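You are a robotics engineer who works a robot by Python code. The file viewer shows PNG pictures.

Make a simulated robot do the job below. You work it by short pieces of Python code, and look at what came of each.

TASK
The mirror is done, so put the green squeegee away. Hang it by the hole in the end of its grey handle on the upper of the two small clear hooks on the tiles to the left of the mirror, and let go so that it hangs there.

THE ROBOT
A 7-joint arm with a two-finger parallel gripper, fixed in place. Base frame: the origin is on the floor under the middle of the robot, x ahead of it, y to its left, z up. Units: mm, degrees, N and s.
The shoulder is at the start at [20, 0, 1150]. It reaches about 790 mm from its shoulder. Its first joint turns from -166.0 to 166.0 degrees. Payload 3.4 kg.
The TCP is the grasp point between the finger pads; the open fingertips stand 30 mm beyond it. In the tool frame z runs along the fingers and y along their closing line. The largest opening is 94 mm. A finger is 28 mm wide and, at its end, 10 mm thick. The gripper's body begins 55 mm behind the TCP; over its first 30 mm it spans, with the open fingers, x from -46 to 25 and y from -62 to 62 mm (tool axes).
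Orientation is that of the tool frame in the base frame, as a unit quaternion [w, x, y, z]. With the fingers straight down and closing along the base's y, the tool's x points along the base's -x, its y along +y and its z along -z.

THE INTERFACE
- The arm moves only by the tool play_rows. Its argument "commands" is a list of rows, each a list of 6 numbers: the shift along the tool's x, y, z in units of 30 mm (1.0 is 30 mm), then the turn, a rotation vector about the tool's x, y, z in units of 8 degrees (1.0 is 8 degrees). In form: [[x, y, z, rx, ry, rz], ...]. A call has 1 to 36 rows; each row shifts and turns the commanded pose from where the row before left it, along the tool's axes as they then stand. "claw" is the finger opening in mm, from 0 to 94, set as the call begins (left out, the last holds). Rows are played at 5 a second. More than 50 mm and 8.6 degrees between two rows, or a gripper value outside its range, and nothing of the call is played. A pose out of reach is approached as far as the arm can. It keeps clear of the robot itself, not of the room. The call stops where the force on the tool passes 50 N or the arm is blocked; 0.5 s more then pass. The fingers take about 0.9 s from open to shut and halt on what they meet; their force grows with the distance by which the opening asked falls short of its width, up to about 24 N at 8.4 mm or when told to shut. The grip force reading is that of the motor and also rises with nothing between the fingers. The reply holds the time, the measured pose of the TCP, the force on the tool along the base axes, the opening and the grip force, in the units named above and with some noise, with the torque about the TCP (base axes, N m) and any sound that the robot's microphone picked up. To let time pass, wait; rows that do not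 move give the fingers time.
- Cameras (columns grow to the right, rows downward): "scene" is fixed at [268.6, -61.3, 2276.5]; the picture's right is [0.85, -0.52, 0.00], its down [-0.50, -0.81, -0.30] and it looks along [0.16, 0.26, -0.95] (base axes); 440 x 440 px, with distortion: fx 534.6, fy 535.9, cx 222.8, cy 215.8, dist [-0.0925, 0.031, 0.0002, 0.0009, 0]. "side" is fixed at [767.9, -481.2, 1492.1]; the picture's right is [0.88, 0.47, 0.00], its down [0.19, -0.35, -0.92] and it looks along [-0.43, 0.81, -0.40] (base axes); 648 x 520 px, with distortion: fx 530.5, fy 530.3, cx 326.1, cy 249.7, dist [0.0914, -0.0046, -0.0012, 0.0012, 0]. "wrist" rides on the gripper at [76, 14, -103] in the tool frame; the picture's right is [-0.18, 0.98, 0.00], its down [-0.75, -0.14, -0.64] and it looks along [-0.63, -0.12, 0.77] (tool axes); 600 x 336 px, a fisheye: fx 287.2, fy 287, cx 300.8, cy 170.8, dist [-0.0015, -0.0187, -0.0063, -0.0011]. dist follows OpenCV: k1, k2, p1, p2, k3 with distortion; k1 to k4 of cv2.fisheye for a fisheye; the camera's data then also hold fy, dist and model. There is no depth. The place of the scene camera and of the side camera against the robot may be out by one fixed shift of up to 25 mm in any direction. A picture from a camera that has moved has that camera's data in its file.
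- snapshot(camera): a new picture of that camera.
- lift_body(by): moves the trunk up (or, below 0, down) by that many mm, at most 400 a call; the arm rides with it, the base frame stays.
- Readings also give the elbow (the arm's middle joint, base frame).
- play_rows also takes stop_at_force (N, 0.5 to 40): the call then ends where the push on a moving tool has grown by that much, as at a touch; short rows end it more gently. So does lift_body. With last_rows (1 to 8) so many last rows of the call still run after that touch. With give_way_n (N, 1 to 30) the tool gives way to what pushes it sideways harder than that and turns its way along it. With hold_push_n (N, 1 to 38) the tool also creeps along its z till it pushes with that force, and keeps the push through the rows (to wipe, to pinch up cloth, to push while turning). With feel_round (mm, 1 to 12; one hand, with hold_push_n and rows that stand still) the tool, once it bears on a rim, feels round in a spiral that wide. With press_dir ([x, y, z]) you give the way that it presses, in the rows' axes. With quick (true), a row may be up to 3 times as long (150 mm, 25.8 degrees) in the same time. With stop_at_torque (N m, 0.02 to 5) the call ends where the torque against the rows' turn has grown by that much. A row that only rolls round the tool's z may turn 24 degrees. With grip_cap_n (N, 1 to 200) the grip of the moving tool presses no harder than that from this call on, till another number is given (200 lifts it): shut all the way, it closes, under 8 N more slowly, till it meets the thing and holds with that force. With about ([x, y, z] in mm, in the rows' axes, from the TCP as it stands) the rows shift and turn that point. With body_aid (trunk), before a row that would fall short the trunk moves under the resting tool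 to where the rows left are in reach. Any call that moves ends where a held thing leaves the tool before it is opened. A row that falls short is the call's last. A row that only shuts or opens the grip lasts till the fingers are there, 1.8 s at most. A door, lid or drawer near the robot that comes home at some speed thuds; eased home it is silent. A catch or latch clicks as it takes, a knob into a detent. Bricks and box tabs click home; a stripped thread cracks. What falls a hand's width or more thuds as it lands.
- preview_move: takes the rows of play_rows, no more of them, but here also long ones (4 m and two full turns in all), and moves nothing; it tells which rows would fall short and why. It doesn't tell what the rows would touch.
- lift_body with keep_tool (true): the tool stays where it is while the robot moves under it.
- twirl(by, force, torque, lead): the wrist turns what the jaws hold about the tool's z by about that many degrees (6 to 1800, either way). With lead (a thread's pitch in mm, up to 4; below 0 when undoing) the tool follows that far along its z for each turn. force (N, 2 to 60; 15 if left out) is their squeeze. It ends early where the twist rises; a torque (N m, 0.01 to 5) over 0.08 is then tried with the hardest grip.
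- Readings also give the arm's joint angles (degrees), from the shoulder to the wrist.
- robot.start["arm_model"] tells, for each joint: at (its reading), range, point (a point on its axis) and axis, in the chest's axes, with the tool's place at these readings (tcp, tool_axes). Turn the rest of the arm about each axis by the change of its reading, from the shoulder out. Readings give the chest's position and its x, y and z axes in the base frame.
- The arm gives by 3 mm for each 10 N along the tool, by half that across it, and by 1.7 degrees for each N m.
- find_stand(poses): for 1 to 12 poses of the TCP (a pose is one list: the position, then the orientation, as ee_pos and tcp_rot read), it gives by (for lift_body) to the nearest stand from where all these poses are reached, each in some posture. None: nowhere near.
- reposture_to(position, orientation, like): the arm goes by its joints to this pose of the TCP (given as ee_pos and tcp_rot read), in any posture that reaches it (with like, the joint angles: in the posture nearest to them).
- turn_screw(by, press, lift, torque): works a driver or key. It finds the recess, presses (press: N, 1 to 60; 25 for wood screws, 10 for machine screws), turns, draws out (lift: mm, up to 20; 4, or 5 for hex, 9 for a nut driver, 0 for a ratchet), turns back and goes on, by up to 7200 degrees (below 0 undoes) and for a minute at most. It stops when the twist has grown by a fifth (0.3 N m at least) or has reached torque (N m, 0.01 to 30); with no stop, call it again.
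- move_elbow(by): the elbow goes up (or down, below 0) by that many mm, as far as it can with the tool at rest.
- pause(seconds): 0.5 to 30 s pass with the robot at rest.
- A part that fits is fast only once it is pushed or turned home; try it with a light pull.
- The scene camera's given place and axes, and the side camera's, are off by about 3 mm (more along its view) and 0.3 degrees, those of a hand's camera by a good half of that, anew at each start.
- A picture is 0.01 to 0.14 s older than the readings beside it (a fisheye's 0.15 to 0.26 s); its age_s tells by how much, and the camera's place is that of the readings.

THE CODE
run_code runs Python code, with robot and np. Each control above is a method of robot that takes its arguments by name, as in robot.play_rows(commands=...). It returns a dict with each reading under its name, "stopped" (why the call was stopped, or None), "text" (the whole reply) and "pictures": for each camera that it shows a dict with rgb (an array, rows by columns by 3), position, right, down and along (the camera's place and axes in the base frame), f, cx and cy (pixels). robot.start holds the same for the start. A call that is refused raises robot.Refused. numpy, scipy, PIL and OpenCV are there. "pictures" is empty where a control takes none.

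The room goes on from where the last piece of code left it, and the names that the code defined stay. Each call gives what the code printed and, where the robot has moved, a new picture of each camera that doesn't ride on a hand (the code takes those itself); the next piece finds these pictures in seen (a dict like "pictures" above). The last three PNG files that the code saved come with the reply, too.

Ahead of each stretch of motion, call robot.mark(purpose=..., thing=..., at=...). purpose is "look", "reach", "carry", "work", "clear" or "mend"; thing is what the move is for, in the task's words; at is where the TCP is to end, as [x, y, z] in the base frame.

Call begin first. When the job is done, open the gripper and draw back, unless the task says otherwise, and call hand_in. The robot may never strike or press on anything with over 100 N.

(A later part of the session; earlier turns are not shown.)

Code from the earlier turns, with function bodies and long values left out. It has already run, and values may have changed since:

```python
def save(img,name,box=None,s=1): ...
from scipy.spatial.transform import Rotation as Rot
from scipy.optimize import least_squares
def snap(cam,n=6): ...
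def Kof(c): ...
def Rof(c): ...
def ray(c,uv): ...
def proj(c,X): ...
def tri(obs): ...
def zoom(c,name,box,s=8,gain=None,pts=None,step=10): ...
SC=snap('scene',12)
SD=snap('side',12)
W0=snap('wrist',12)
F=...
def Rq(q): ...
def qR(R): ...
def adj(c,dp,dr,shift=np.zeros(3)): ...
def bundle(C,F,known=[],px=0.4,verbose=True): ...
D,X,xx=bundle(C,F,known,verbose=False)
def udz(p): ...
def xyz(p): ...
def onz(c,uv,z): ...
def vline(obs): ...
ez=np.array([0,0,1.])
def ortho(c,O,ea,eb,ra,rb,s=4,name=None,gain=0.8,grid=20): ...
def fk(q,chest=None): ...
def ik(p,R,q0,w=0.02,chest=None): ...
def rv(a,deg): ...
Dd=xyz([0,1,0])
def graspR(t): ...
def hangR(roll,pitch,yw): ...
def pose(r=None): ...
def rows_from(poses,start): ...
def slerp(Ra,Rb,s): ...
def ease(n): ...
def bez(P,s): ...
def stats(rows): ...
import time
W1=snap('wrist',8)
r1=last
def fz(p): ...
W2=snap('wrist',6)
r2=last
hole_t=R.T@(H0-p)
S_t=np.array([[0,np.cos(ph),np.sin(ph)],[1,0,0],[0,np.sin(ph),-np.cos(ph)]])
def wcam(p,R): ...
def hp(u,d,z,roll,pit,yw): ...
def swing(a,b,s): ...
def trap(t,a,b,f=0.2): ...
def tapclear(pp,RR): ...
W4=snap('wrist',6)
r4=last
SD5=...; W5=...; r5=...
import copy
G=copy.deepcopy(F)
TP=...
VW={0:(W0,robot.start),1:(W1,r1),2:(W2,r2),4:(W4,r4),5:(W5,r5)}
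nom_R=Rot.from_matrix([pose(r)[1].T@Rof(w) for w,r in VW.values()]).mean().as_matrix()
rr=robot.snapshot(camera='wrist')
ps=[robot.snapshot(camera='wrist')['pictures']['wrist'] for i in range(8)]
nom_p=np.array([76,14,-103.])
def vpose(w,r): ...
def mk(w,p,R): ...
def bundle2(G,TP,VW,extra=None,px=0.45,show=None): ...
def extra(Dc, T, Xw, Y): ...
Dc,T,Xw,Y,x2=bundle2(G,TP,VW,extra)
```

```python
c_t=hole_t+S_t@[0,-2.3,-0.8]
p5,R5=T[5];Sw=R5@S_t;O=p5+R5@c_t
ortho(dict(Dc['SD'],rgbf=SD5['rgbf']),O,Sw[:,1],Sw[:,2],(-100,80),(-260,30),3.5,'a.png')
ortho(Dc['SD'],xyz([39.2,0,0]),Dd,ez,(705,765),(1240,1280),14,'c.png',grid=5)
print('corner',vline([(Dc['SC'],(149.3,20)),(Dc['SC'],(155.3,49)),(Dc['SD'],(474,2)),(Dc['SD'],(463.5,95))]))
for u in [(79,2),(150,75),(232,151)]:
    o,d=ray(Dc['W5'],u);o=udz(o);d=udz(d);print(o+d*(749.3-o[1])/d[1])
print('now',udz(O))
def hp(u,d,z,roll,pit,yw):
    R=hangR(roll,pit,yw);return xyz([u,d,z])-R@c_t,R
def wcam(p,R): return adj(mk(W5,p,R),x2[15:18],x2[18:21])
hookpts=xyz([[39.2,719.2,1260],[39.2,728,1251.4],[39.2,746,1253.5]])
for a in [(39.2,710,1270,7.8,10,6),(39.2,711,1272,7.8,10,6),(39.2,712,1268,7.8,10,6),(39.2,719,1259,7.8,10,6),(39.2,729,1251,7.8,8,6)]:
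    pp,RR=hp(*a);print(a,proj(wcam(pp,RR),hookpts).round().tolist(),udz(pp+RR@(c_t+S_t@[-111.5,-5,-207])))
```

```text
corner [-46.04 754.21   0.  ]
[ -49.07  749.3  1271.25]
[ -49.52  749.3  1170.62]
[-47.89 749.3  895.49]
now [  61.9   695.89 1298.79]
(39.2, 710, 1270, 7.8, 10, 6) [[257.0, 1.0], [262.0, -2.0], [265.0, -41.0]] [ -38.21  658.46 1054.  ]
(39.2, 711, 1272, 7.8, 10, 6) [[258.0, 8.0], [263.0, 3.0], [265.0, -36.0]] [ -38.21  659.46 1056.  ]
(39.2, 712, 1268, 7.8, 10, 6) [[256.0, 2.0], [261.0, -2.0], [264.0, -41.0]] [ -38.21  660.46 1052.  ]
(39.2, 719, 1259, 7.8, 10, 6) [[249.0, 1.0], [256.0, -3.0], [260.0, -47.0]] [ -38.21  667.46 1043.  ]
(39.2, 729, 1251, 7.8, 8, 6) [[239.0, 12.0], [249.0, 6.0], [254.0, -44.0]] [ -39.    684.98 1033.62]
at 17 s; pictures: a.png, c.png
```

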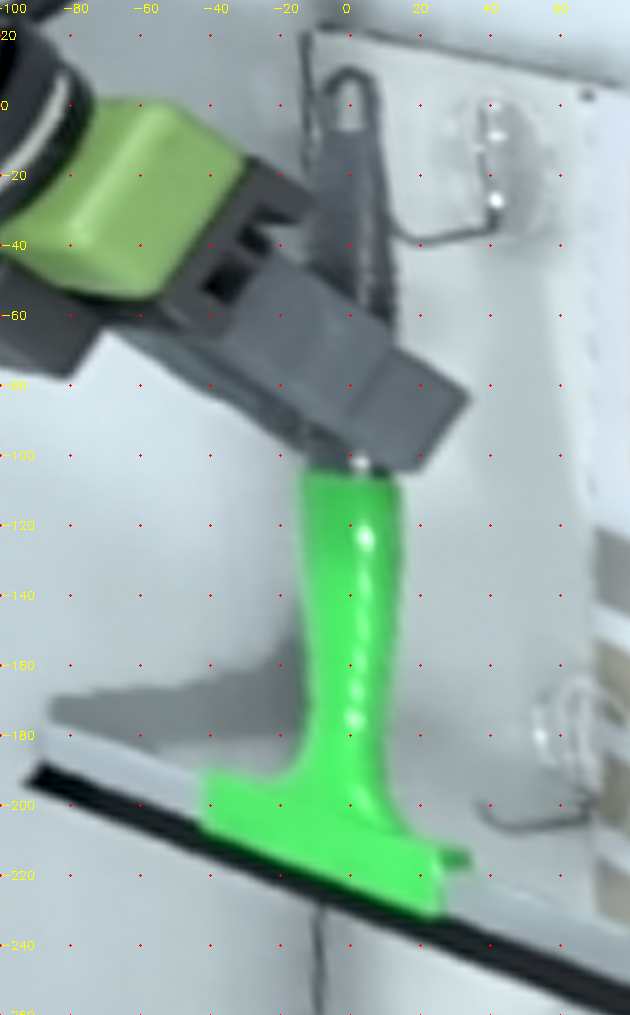

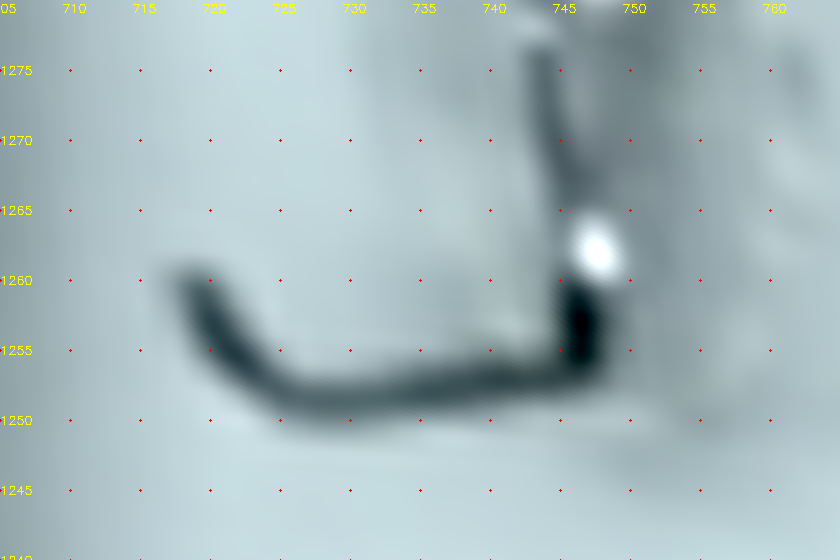

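```python
def cur_hole(p,R): return p+R@c_t
p,R=T[5]
p1,R1=hp(39.2,710.5,1266.5,7.8,8,6)
h0=cur_hole(p,R);h1=cur_hole(p1,R1)
path=[]
for s in ease(7):
    RR=slerp(R,R1,s);path.append((bez([h0,xyz([42,700,1275]),h1],s)-RR@c_t,RR))
rows=rows_from(path,(p,R));stats(rows)
robot.mark(purpose='carry',thing='green squeegee',at=[float(v) for v in p1])
last=robot.play_rows(commands=rows);print(last['text'],p1,qR(R1))
def look():
    global Wn,SDn,SCn,pn,Rn
    robot.snapshot(camera='wrist');Wn=snap('wrist',8);SDn=snap('side',10);SCn=snap('scene',8)
    pn,Rn=vpose(Wn,last);print('slot centre',udz(cur_hole(pn,Rn)),udz(cur_hole(*pose())))
    sl=np.array([[0,0,7.5],[0,0,-7.5],[0,0,0]])@S_t.T+c_t
    zoom(Wn,'a.png',(195,0,345,80),8,0.7,pts=proj(wcam(pn,Rn),np.vstack([hookpts,Xw['tanBL']])))
    print(proj(wcam(pn,Rn),np.vstack([hookpts,Xw['tanBL']])))
    zoom(SDn,'c.png',(445,125,495,175),18,0.9,step=5,pts=proj(Dc['SD'],sl@Rn.T+pn))
    zoom(SCn,'b.png',(170,60,220,110),16,0.8,step=5,pts=proj(Dc['SC'],sl@Rn.T+pn))
look();W6,SD6,SC6,r6=Wn,SDn,SCn,last
```

```text
7 rows; max 9.551143878541662 0.5772025220003232
t: 18.5
ee_pos: [521.5, 449.2, 1194.7]
tcp_rot: [-0.117, 0.809, 0.427, 0.387]
wrist_force: [0.0, -0.4, -0.8]
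wrist_torque: [0.0, 0.04, 0.02]
finger_gap: 21.9
grip_force: 24.0
joint angles: [-30.6, 54.8, 50.0, 40.8, 43.9, 26.3, 124.9]
elbow: [244.3, 162.8, 1318.1]
joints allow a turn about the tool's z of: [70.0, -360.0]
trunk travel left (down, up): [-269.0, 116.0]
chest position: [3.0, 2.1, 1149.4]
chest axes: [[1.0, 0.0, -0.0017], [0.0, 1.0, -0.0021], [0.0017, 0.0021, 1.0]] [ 522.89  448.94 1195.63] [-0.11984388907920987, 0.809678229929737, 0.4257086830545776, 0.3857858517366271]
slot centre [  38.47  710.14 1266.38] [  37.54  709.66 1265.49]
[[258.37  -4.83]
 [263.45  -6.76]
 [266.53 -44.47]
 [372.17  40.77]]
at 19 s; pictures: scene, side, a.png, c.png, b.png
```

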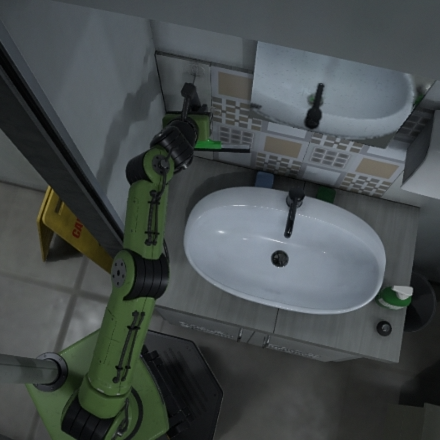

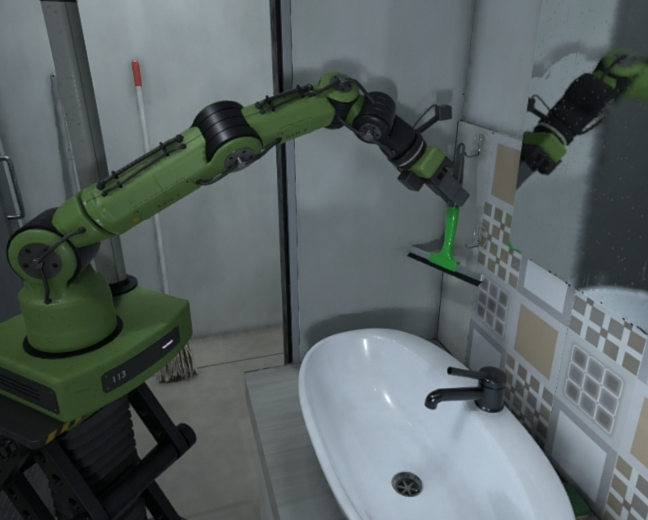

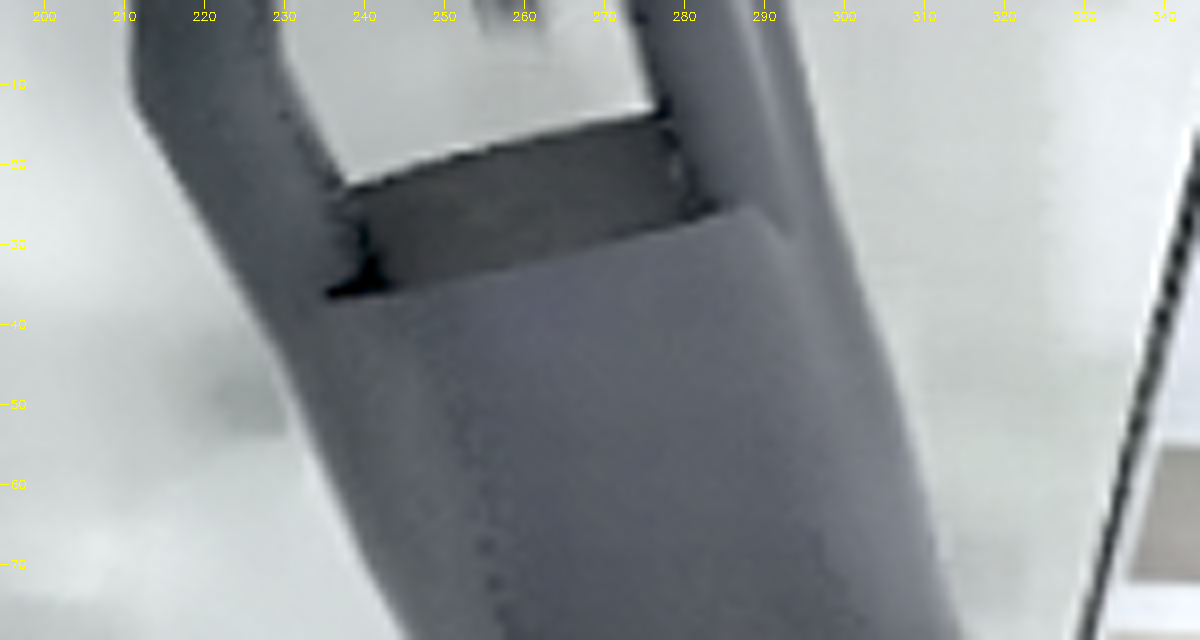

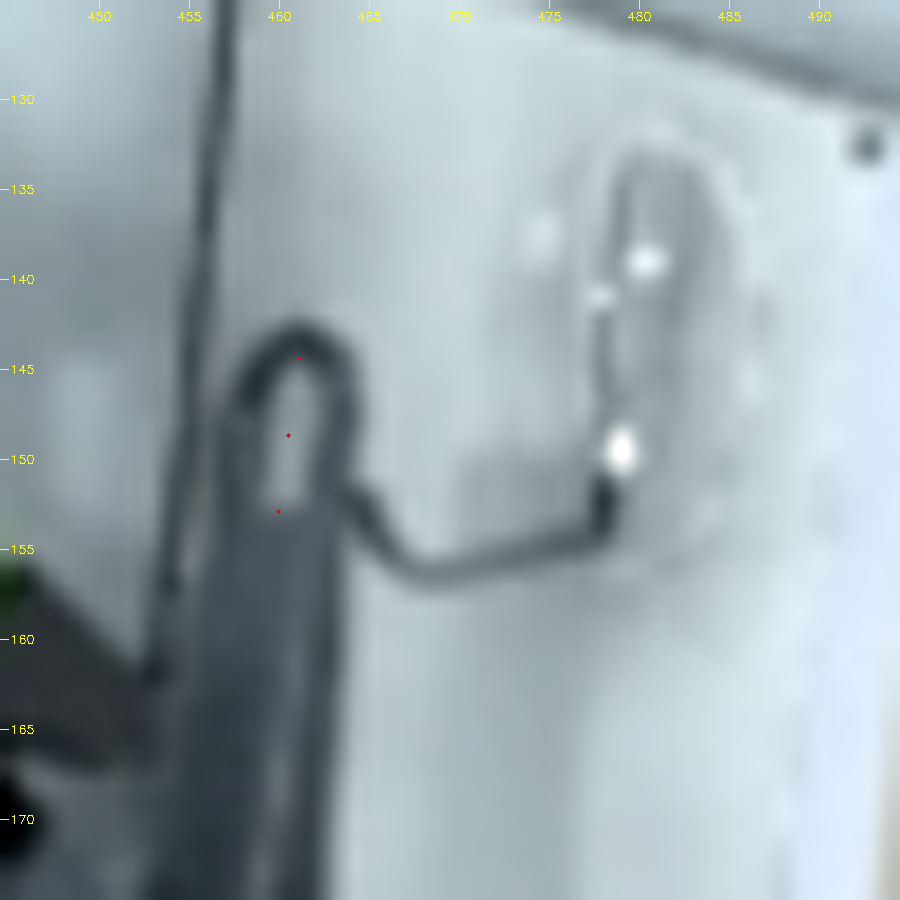

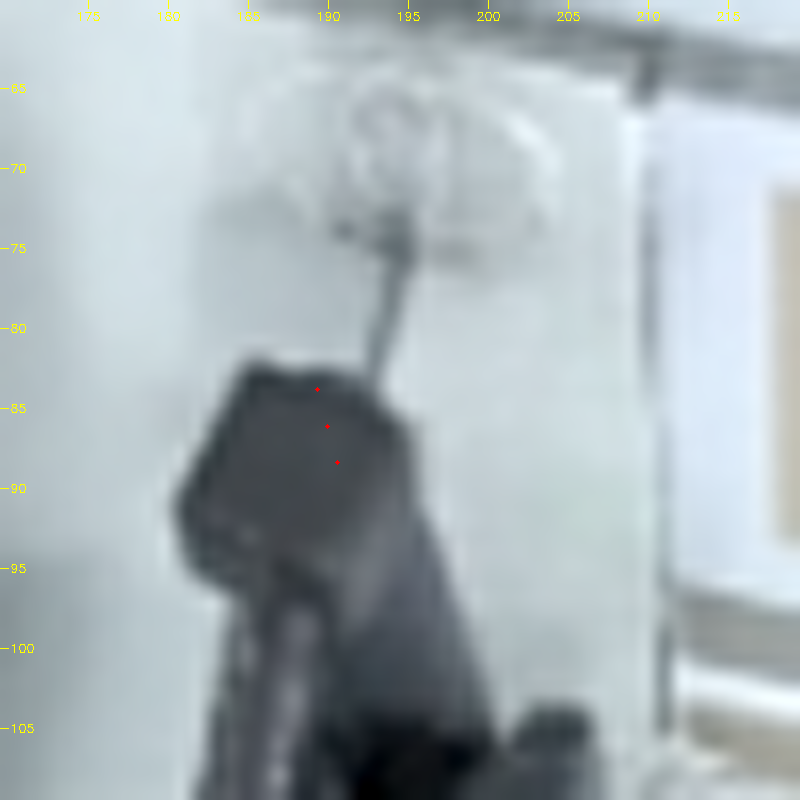

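```python
start=(pn+xyz([.3,0,-.2]),Rn)
path=[hp(39.2,713.5,1262,7.8,8,6),hp(39.2,718,1259,7.8,8,6),hp(39.2,722,1255.3,7.8,8,6),hp(39.2,726,1252.8,7.8,7.6,6),hp(39.2,729.5,1251.5,7.8,7,5.5)]
rows=rows_from(path,start);stats(rows)
robot.mark(purpose='carry',thing='green squeegee',at=[float(v) for v in path[-1][0]])
last=robot.play_rows(commands=rows,stop_at_force=3);print(last['text'],path[-1][0])
look();W7,SD7,SC7,r7=Wn,SDn,SCn,last
zoom(SDn,'b.png',(400,130,520,310),6,0.8)
```

```text
5 rows; max 5.448853090330164 0.7810235049998663
t: 20.5
ee_pos: [535.5, 463.7, 1180.0]
tcp_rot: [-0.123, 0.81, 0.421, 0.39]
wrist_force: [-0.8, -0.2, -0.3]
wrist_torque: [0.06, -0.01, 0.02]
finger_gap: 21.9
grip_force: 24.1
joint angles: [-35.4, 59.3, 41.3, 31.4, 38.7, 31.4, 127.5]
elbow: [241.6, 184.3, 1293.0]
joints allow a turn about the tool's z of: [50.0, -360.0]
trunk travel left (down, up): [-269.0, 116.0]
chest position: [3.0, 2.2, 1149.5]
chest axes: [[1.0, 0.0, -0.0018], [0.0, 1.0, -0.0022], [0.0018, 0.0022, 1.0]] [ 536.89  463.4  1180.22]
slot centre [  38.93  729.87 1251.62] [  38.3   729.18 1251.19]
[[240.65  16.13]
 [250.41  10.41]
 [254.98 -40.36]
 [384.35  58.61]]
at 21 s; pictures: scene, side, a.png, c.png, b.png
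```

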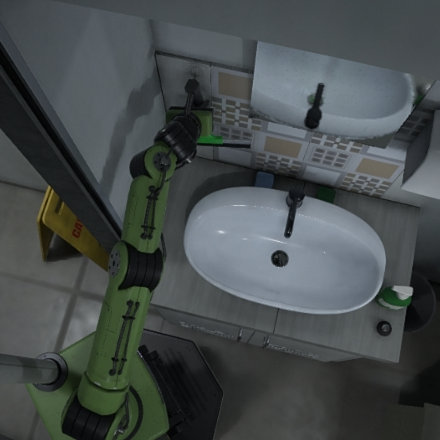

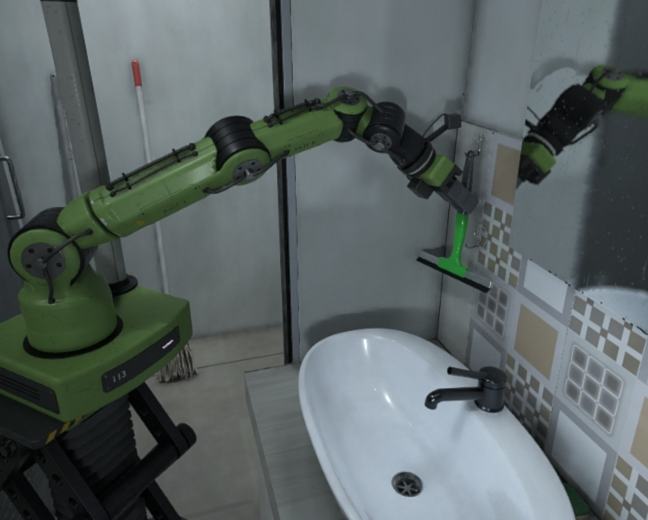

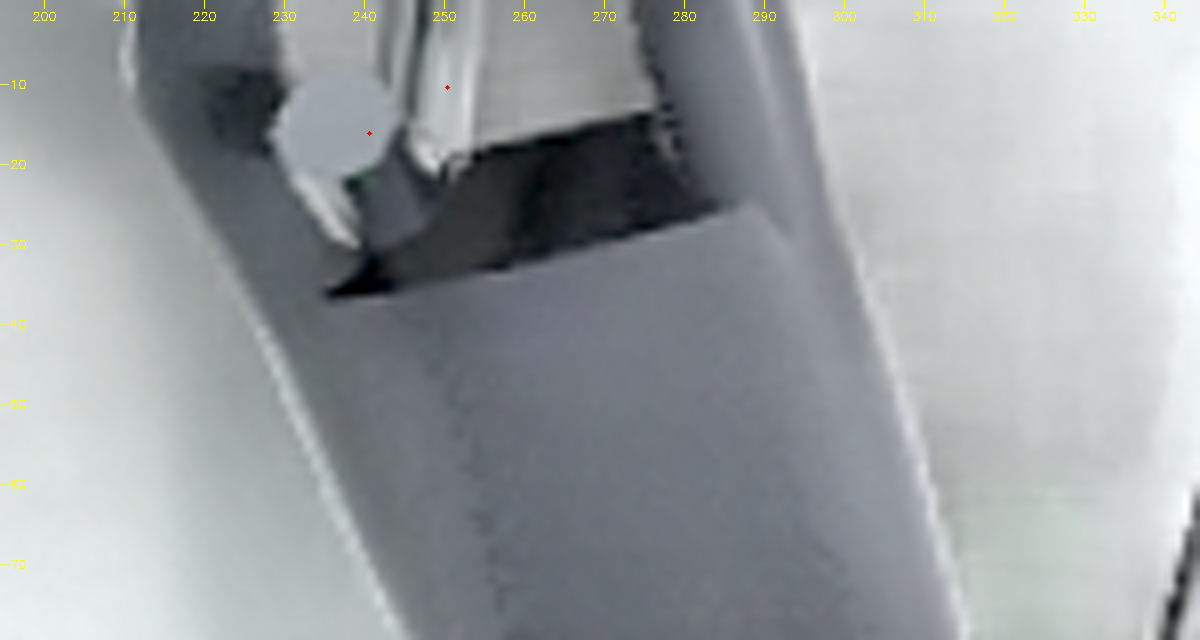

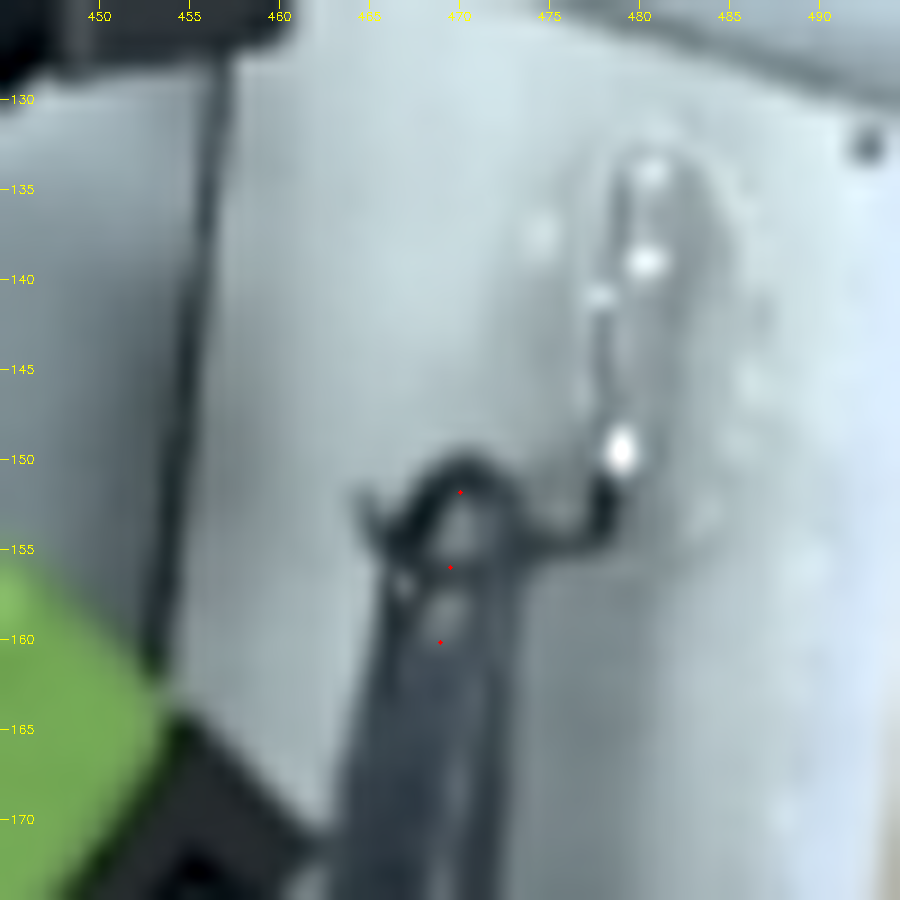

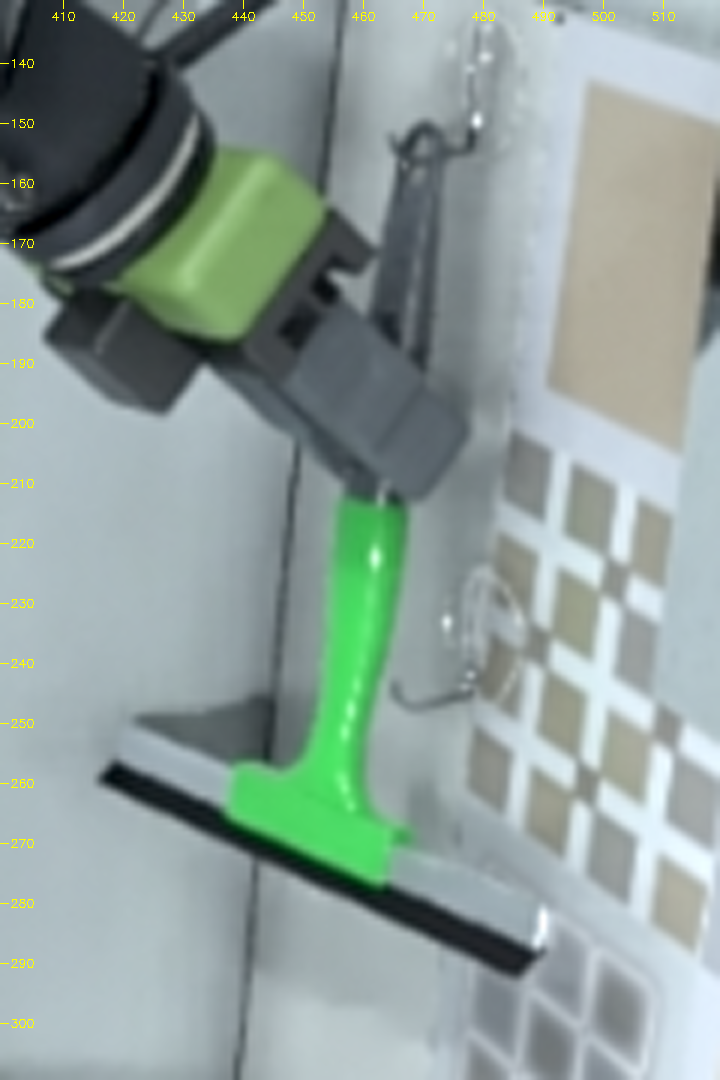

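```python
start=(pn*.7+pose()[0]*.3+xyz([.4,0,0]),Rn)
a0=np.array([39.1,729.7,1251.5,7.8,7,5.5]);a1=np.array([38.8,729.7,1245.5,7.3,3.8,2.5])
path=[hp(*(a0+(a1-a0)*s)) for s in (.2,.5,.75,.92,1)]
rows=rows_from(path,start);stats(rows)
pr=robot.preview_move(commands=rows)['text'];print(pr)
if 'every row' in pr:
    robot.mark(purpose='carry',thing='green squeegee',at=[float(v) for v in path[-1][0]])
    last=robot.play_rows(commands=rows,stop_at_force=2.5);print(last['text'],path[-1][0])
    look();W8,SD8,SC8,r8=Wn,SDn,SCn,last
    zoom(SDn,'b.png',(400,130,520,310),6,0.8)
    zoom(Wn,'a.png',(0,0,600,336),2,0.8,step=50)
```

```text
5 rows; max 2.5092839712770796 1.3348185735496074
every row is in reach
t: 22.2
ee_pos: [536.4, 466.3, 1173.4]
tcp_rot: [-0.123, 0.81, 0.393, 0.418]
wrist_force: [-0.3, 0.7, 0.9]
wrist_torque: [-0.01, -0.03, 0.03]
finger_gap: 21.9
grip_force: 24.8
joint angles: [-31.9, 58.4, 48.6, 40.7, 39.9, 19.2, 130.2]
elbow: [248.8, 175.7, 1298.5]
joints allow a turn about the tool's z of: [70.0, -360.0]
trunk travel left (down, up): [-269.0, 116.0]
chest position: [2.8, 2.1, 1149.5]
chest axes: [[1.0, 0.0, -0.0016], [0.0, 1.0, -0.0021], [0.0016, 0.0021, 1.0]]
stopped in row 5: the force on the tool changed by as much as was asked; the commanded pose now lies on the row's line, as far along as the tool got [ 537.7   467.59 1172.94]
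slot centre [  39.26  728.49 1246.36] [  38.54  728.01 1245.89]
[[236.81 -10.1 ]
 [246.12  -8.4 ]
 [248.74 -54.26]
 [383.85  52.34]]
at 22 s; pictures: scene, side, c.png, b.png, a.png
```

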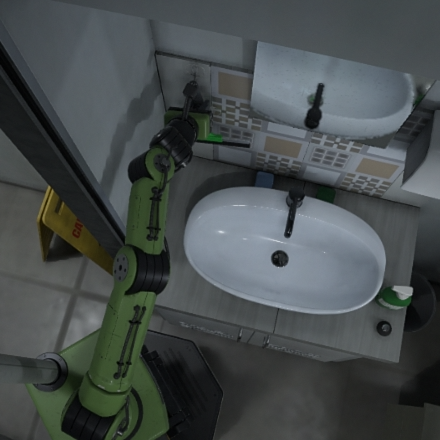

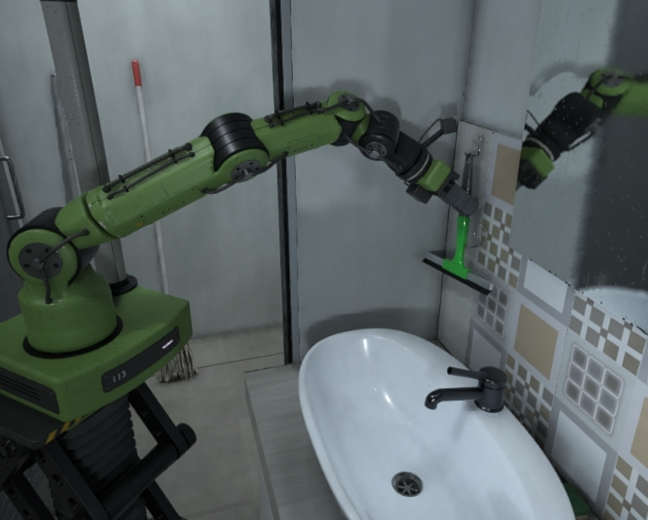

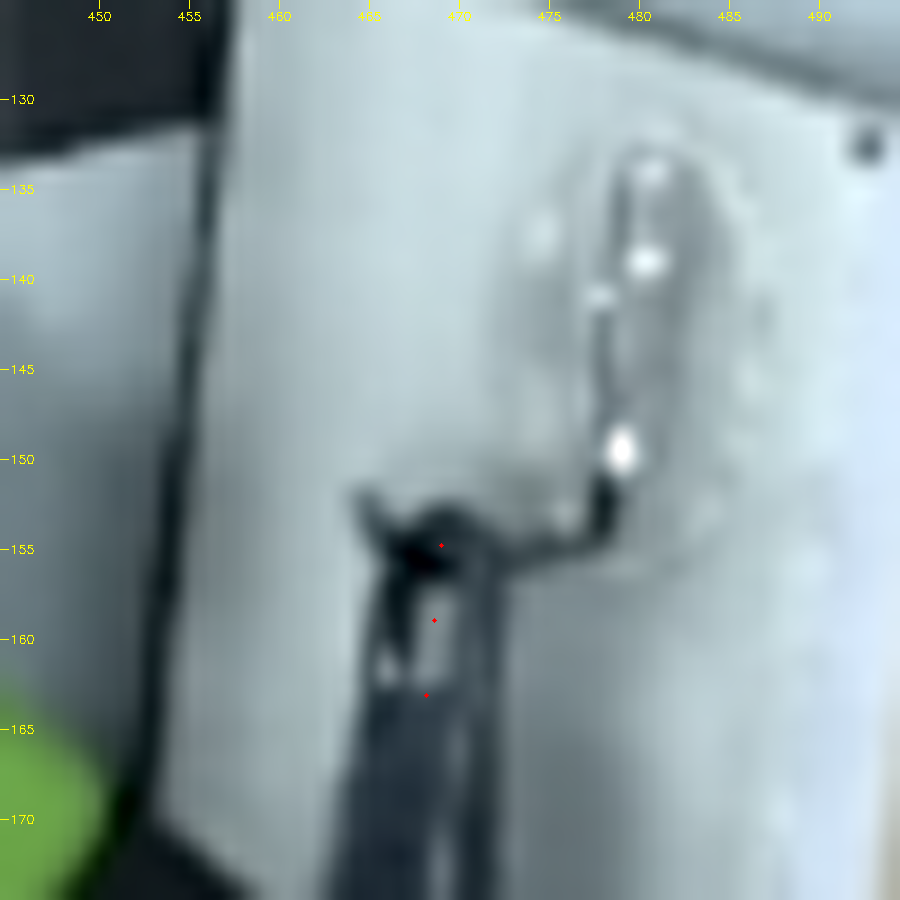

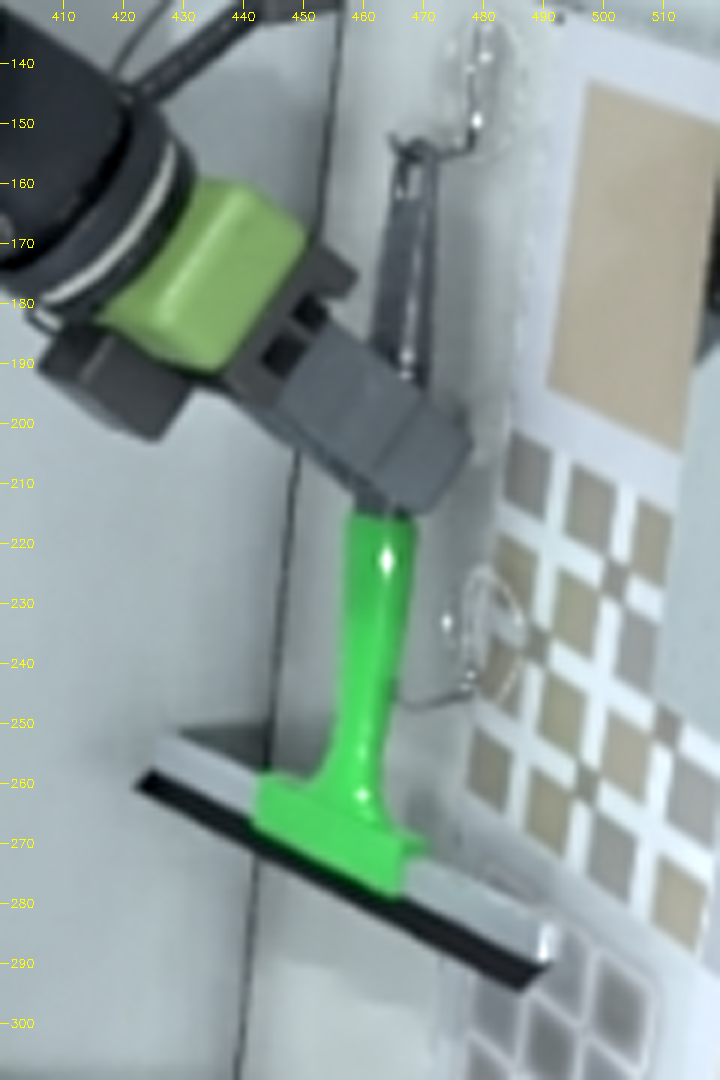

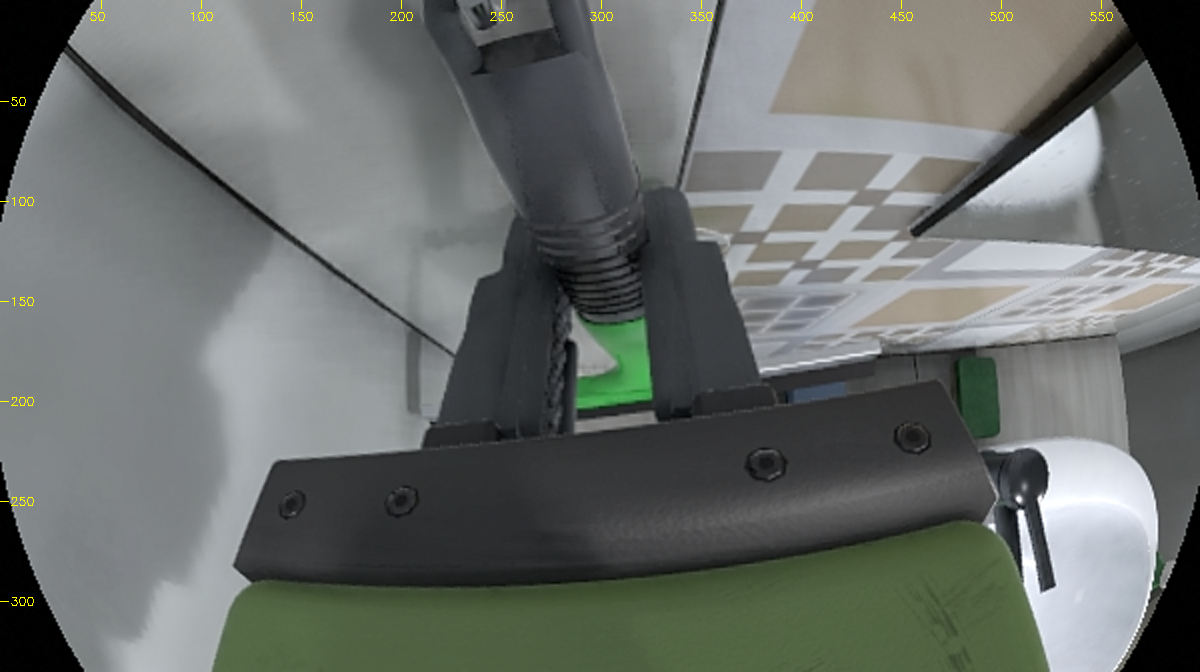

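```python
pend=pn+xyz([45,-150,25])
robot.mark(purpose='clear',thing='green squeegee',at=[float(v) for v in pend])
last=robot.play_rows(commands=[[0]*6],claw=48);print(last['text'])
look()
zoom(SDn,'b.png',(400,130,520,310),6,0.8)
zoom(Wn,'a.png',(0,0,600,336),2,0.8,step=50)
```

```text
t: 22.9
ee_pos: [536.8, 465.7, 1171.6]
tcp_rot: [-0.122, 0.811, 0.393, 0.416]
wrist_force: [-1.2, -0.3, -0.5]
mean force: [-0.05, -0.03, 0.18]
wrist_torque: [0.01, 0.01, 0.0]
finger_gap: 48.3
grip_force: 0.0
joint angles: [-32.0, 58.5, 48.4, 40.4, 39.9, 19.4, 130.1]
elbow: [250.9, 174.8, 1300.5]
joints allow a turn about the tool's z of: [70.0, -360.0]
trunk travel left (down, up): [-269.0, 116.0]
chest position: [2.9, 2.1, 1149.5]
chest axes: [[1.0, -0.0001, -0.0017], [0.0001, 1.0, -0.0021], [0.0017, 0.0021, 1.0]]
slot centre [  38.6   729.15 1245.39] [  39.26  728.22 1244.  ]
[[239.07 -11.69]
 [248.19  -9.79]
 [250.61 -56.16]
 [386.13  52.03]]
at 23 s; pictures: scene, side, c.png, b.png, a.png
```

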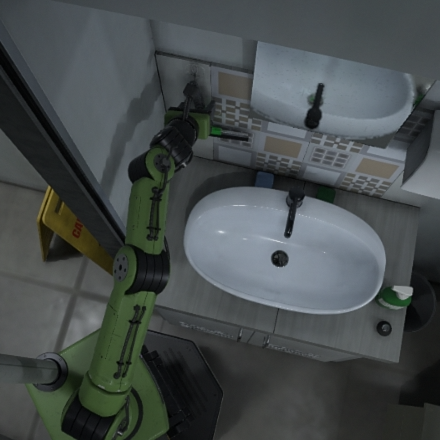

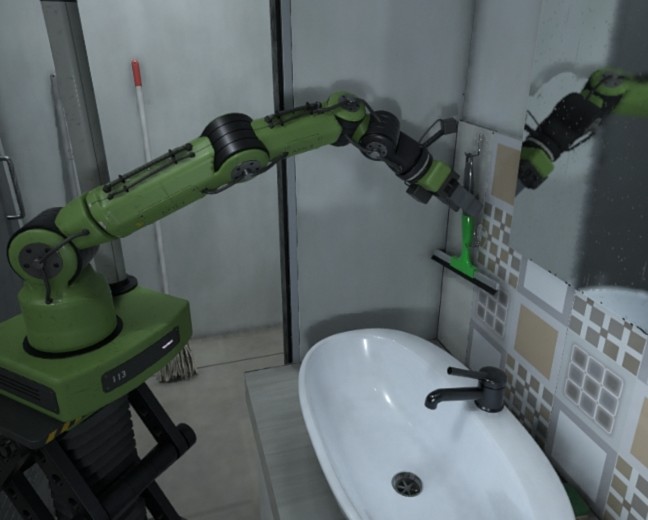

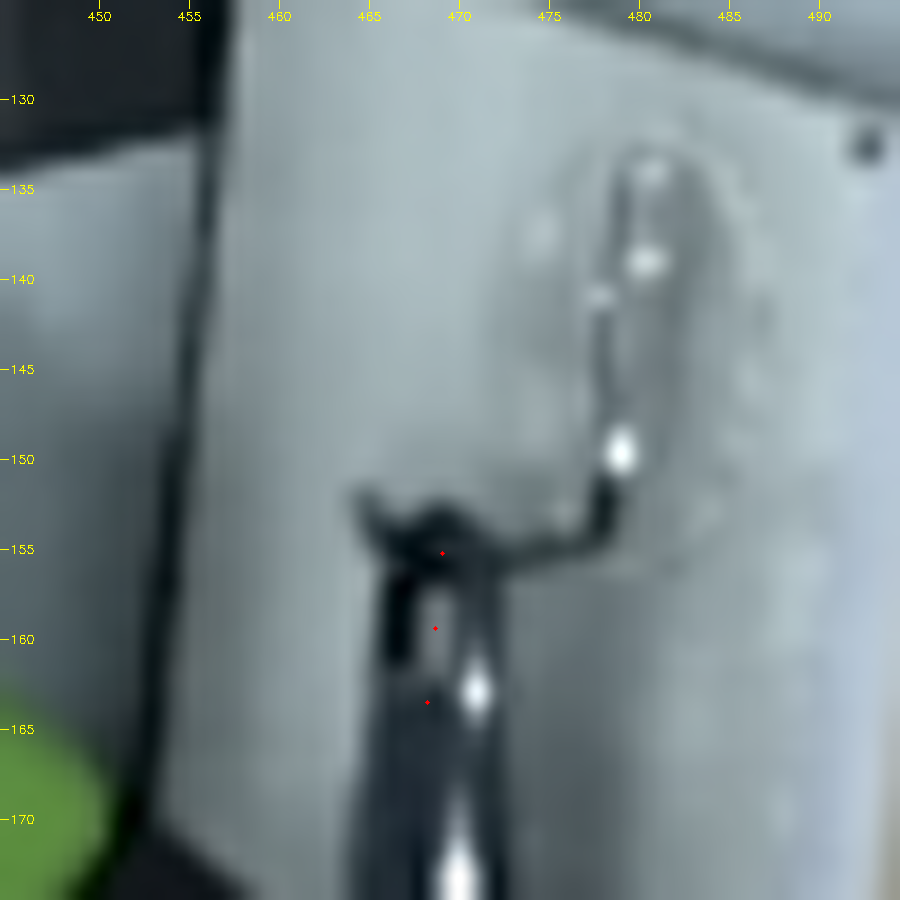

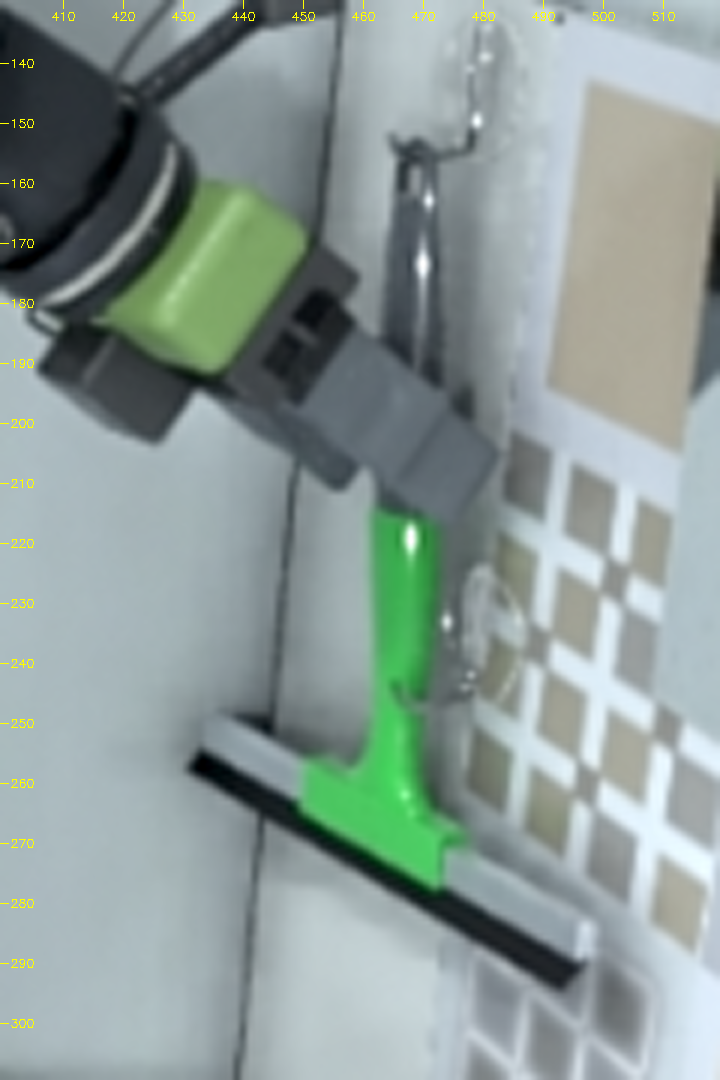

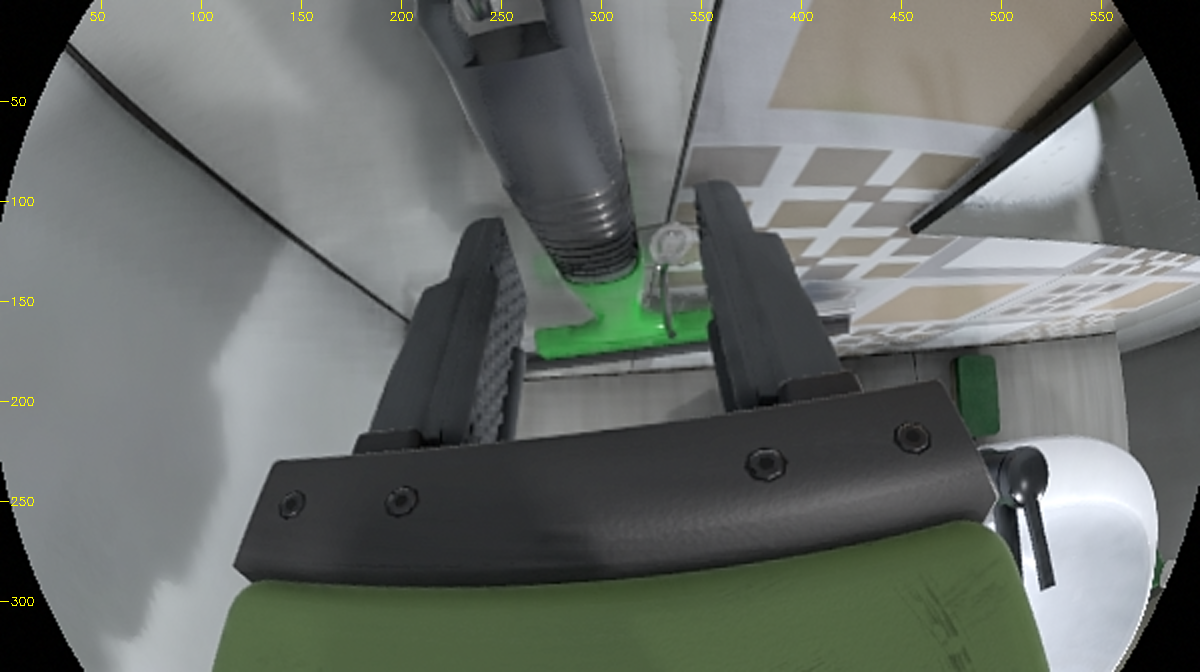

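```python
p,R=pn,Rn
pend=p+xyz([35,-145,95])
path=[(bez([p,p-R[:,2]*80,pend],s),R) for s in ease(9)]
rows=rows_from(path,(p,R));stats(rows)
q=np.array(last['joint angles'])
for pp,RR in path: q,e=ik(pp,RR,q)
print(q,udz(fk(q)[2][3]))
pr=robot.preview_move(commands=rows)['text'];print(pr)
if 'every row' in pr:
    robot.mark(purpose='clear',thing='green squeegee',at=[float(v) for v in pend])
    last=robot.play_rows(commands=rows);print(last['text'])
    SDa=snap('side',10);time.sleep(2)
    look()
    print('change',np.abs(SDa['rgbf']-SDn['rgbf'])[140:300,425:505].mean())
    zoom(SDn,'b.png',(400,120,520,310),6,0.8)
    zoom(SCn,'c.png',(150,45,270,165),8,0.8)
    zoom(Wn,'a.png',(0,0,600,336),2,0.8,step=50)
```

```text
9 rows; max 29.353270798945324 0.0
[  2.09  32.56  71.12  85.69  37.71  16.37 145.09] [ 126.81  162.12 1414.75]
every row is in reach
t: 25.5
ee_pos: [458.3, 340.8, 1266.9]
tcp_rot: [-0.122, 0.811, 0.393, 0.416]
wrist_force: [-0.7, 0.5, -0.3]
wrist_torque: [-0.01, 0.02, 0.0]
finger_gap: 48.3
grip_force: 0.1
joint angles: [3.5, 32.4, 72.7, 86.7, 38.0, 15.9, 145.2]
elbow: [202.2, 21.3, 1414.1]
joints allow a turn about the tool's z of: [50.0, -340.0]
trunk travel left (down, up): [-269.0, 116.0]
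chest position: [0.3, 1.8, 1149.6]
chest axes: [[1.0, 0.0, -0.0015], [0.0, 1.0, -0.0014], [0.0015, 0.0014, 1.0]]
slot centre [  72.47  583.25 1339.75] [  72.07  584.4  1339.3 ]
[[228.98 -39.05]
 [232.06 -37.24]
 [233.6  -50.42]
 [296.83 -10.1 ]]
change 0.2743203125
at 25 s; pictures: scene, side, b.png, c.png, a.png
```

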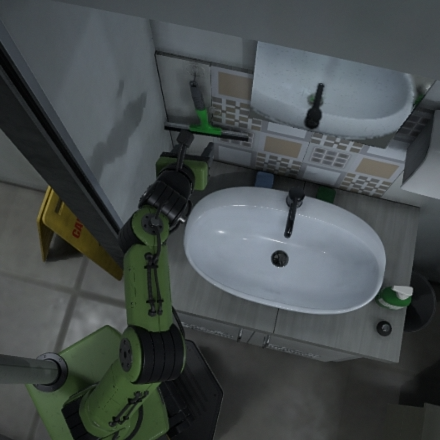

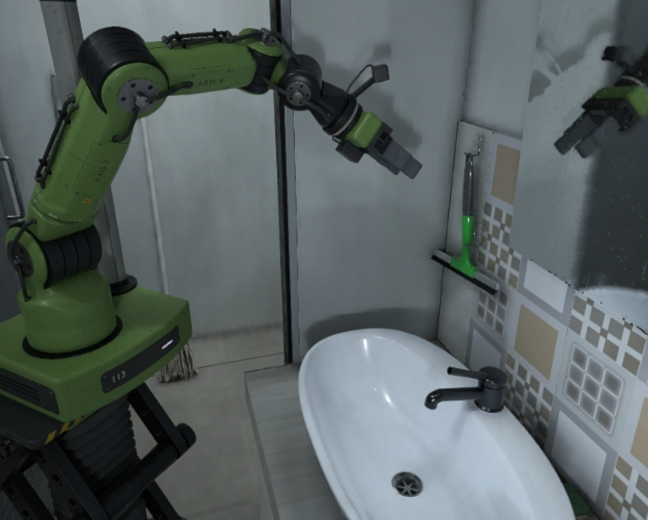

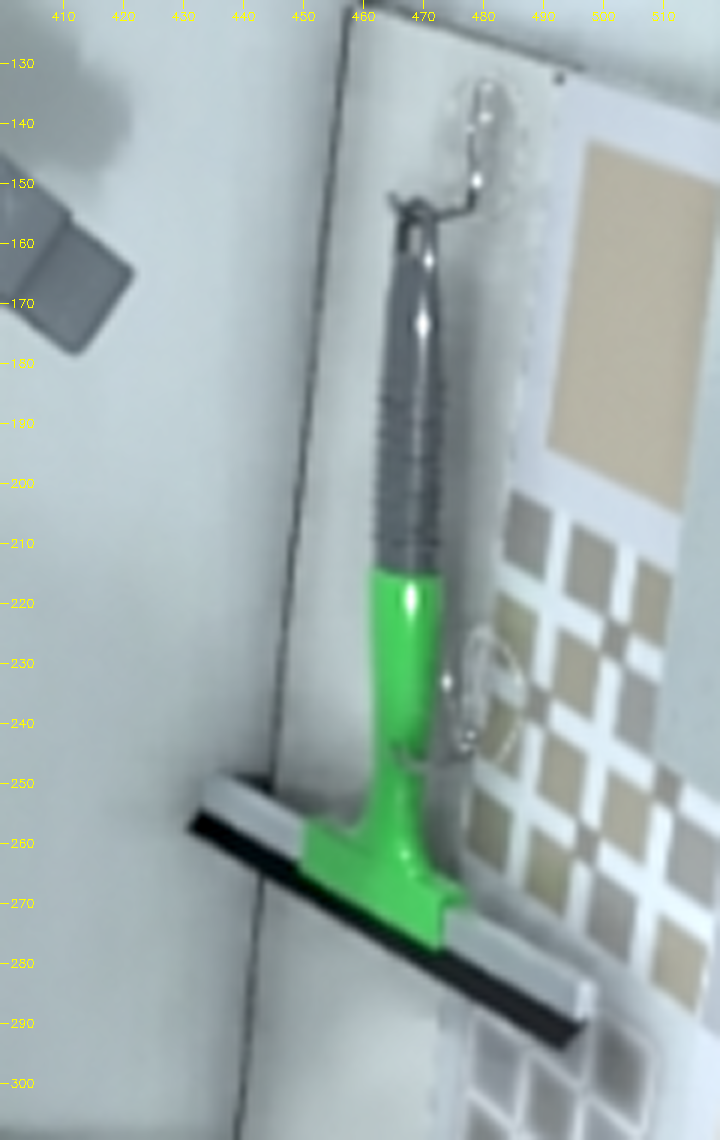

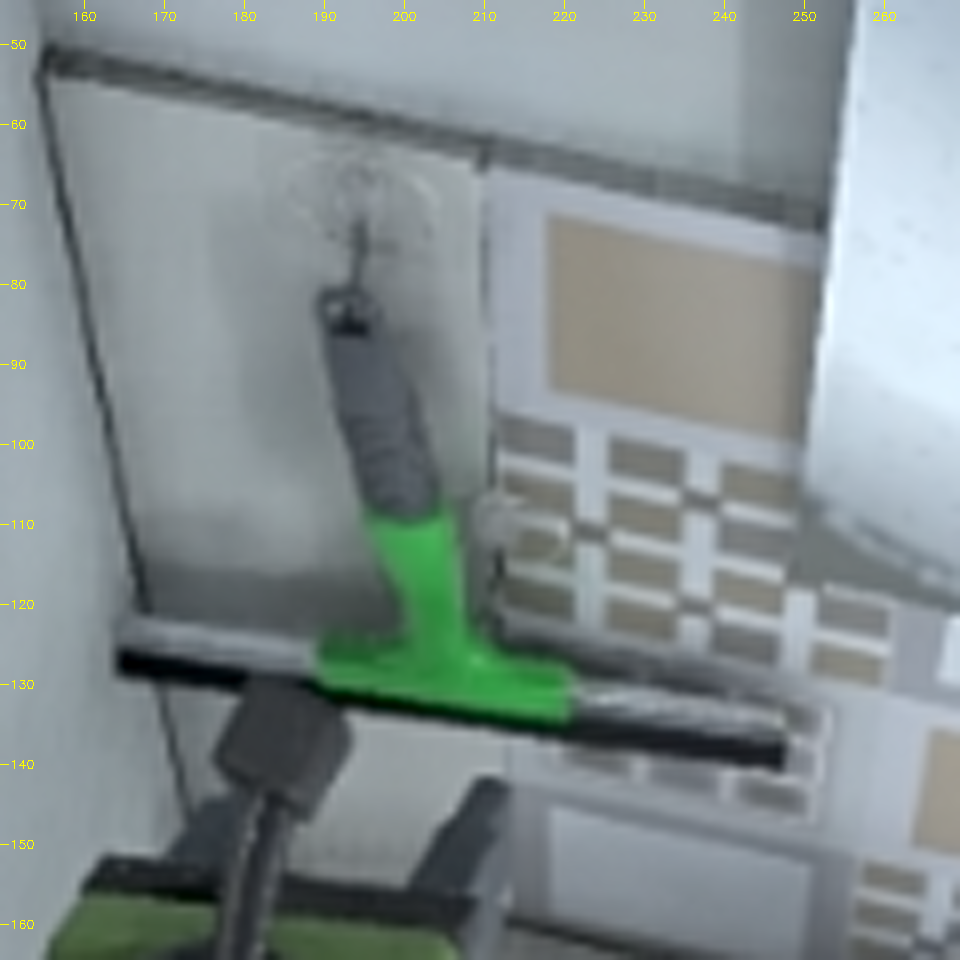

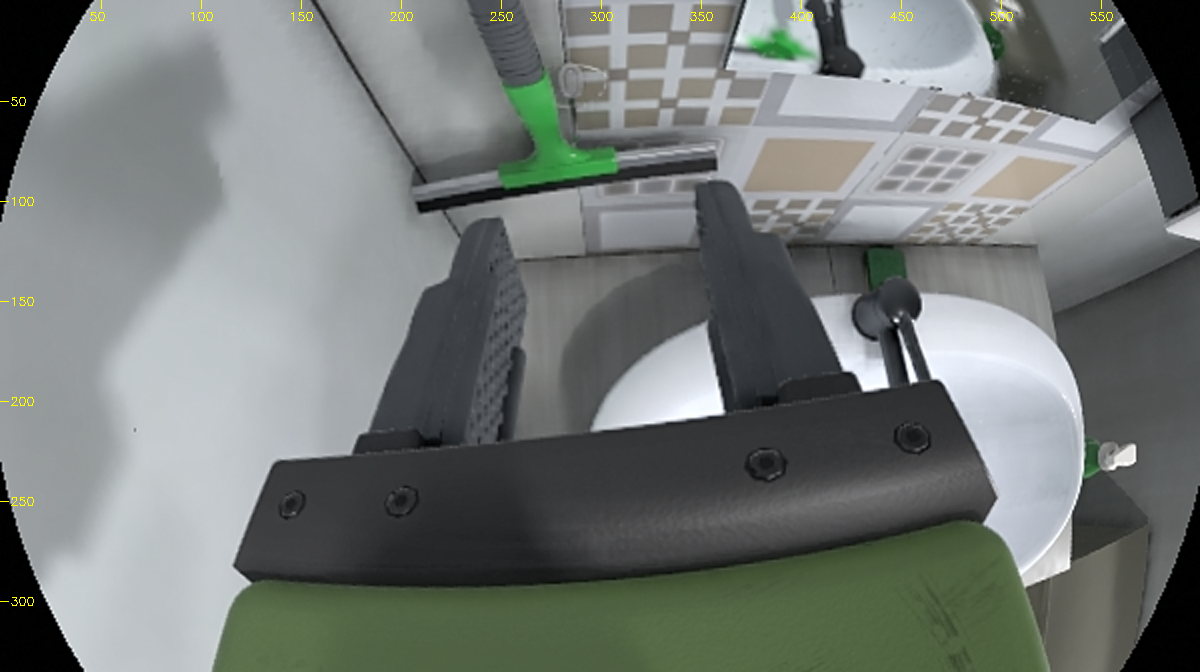

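Request:
hand_in()

```text
Handed in.
```

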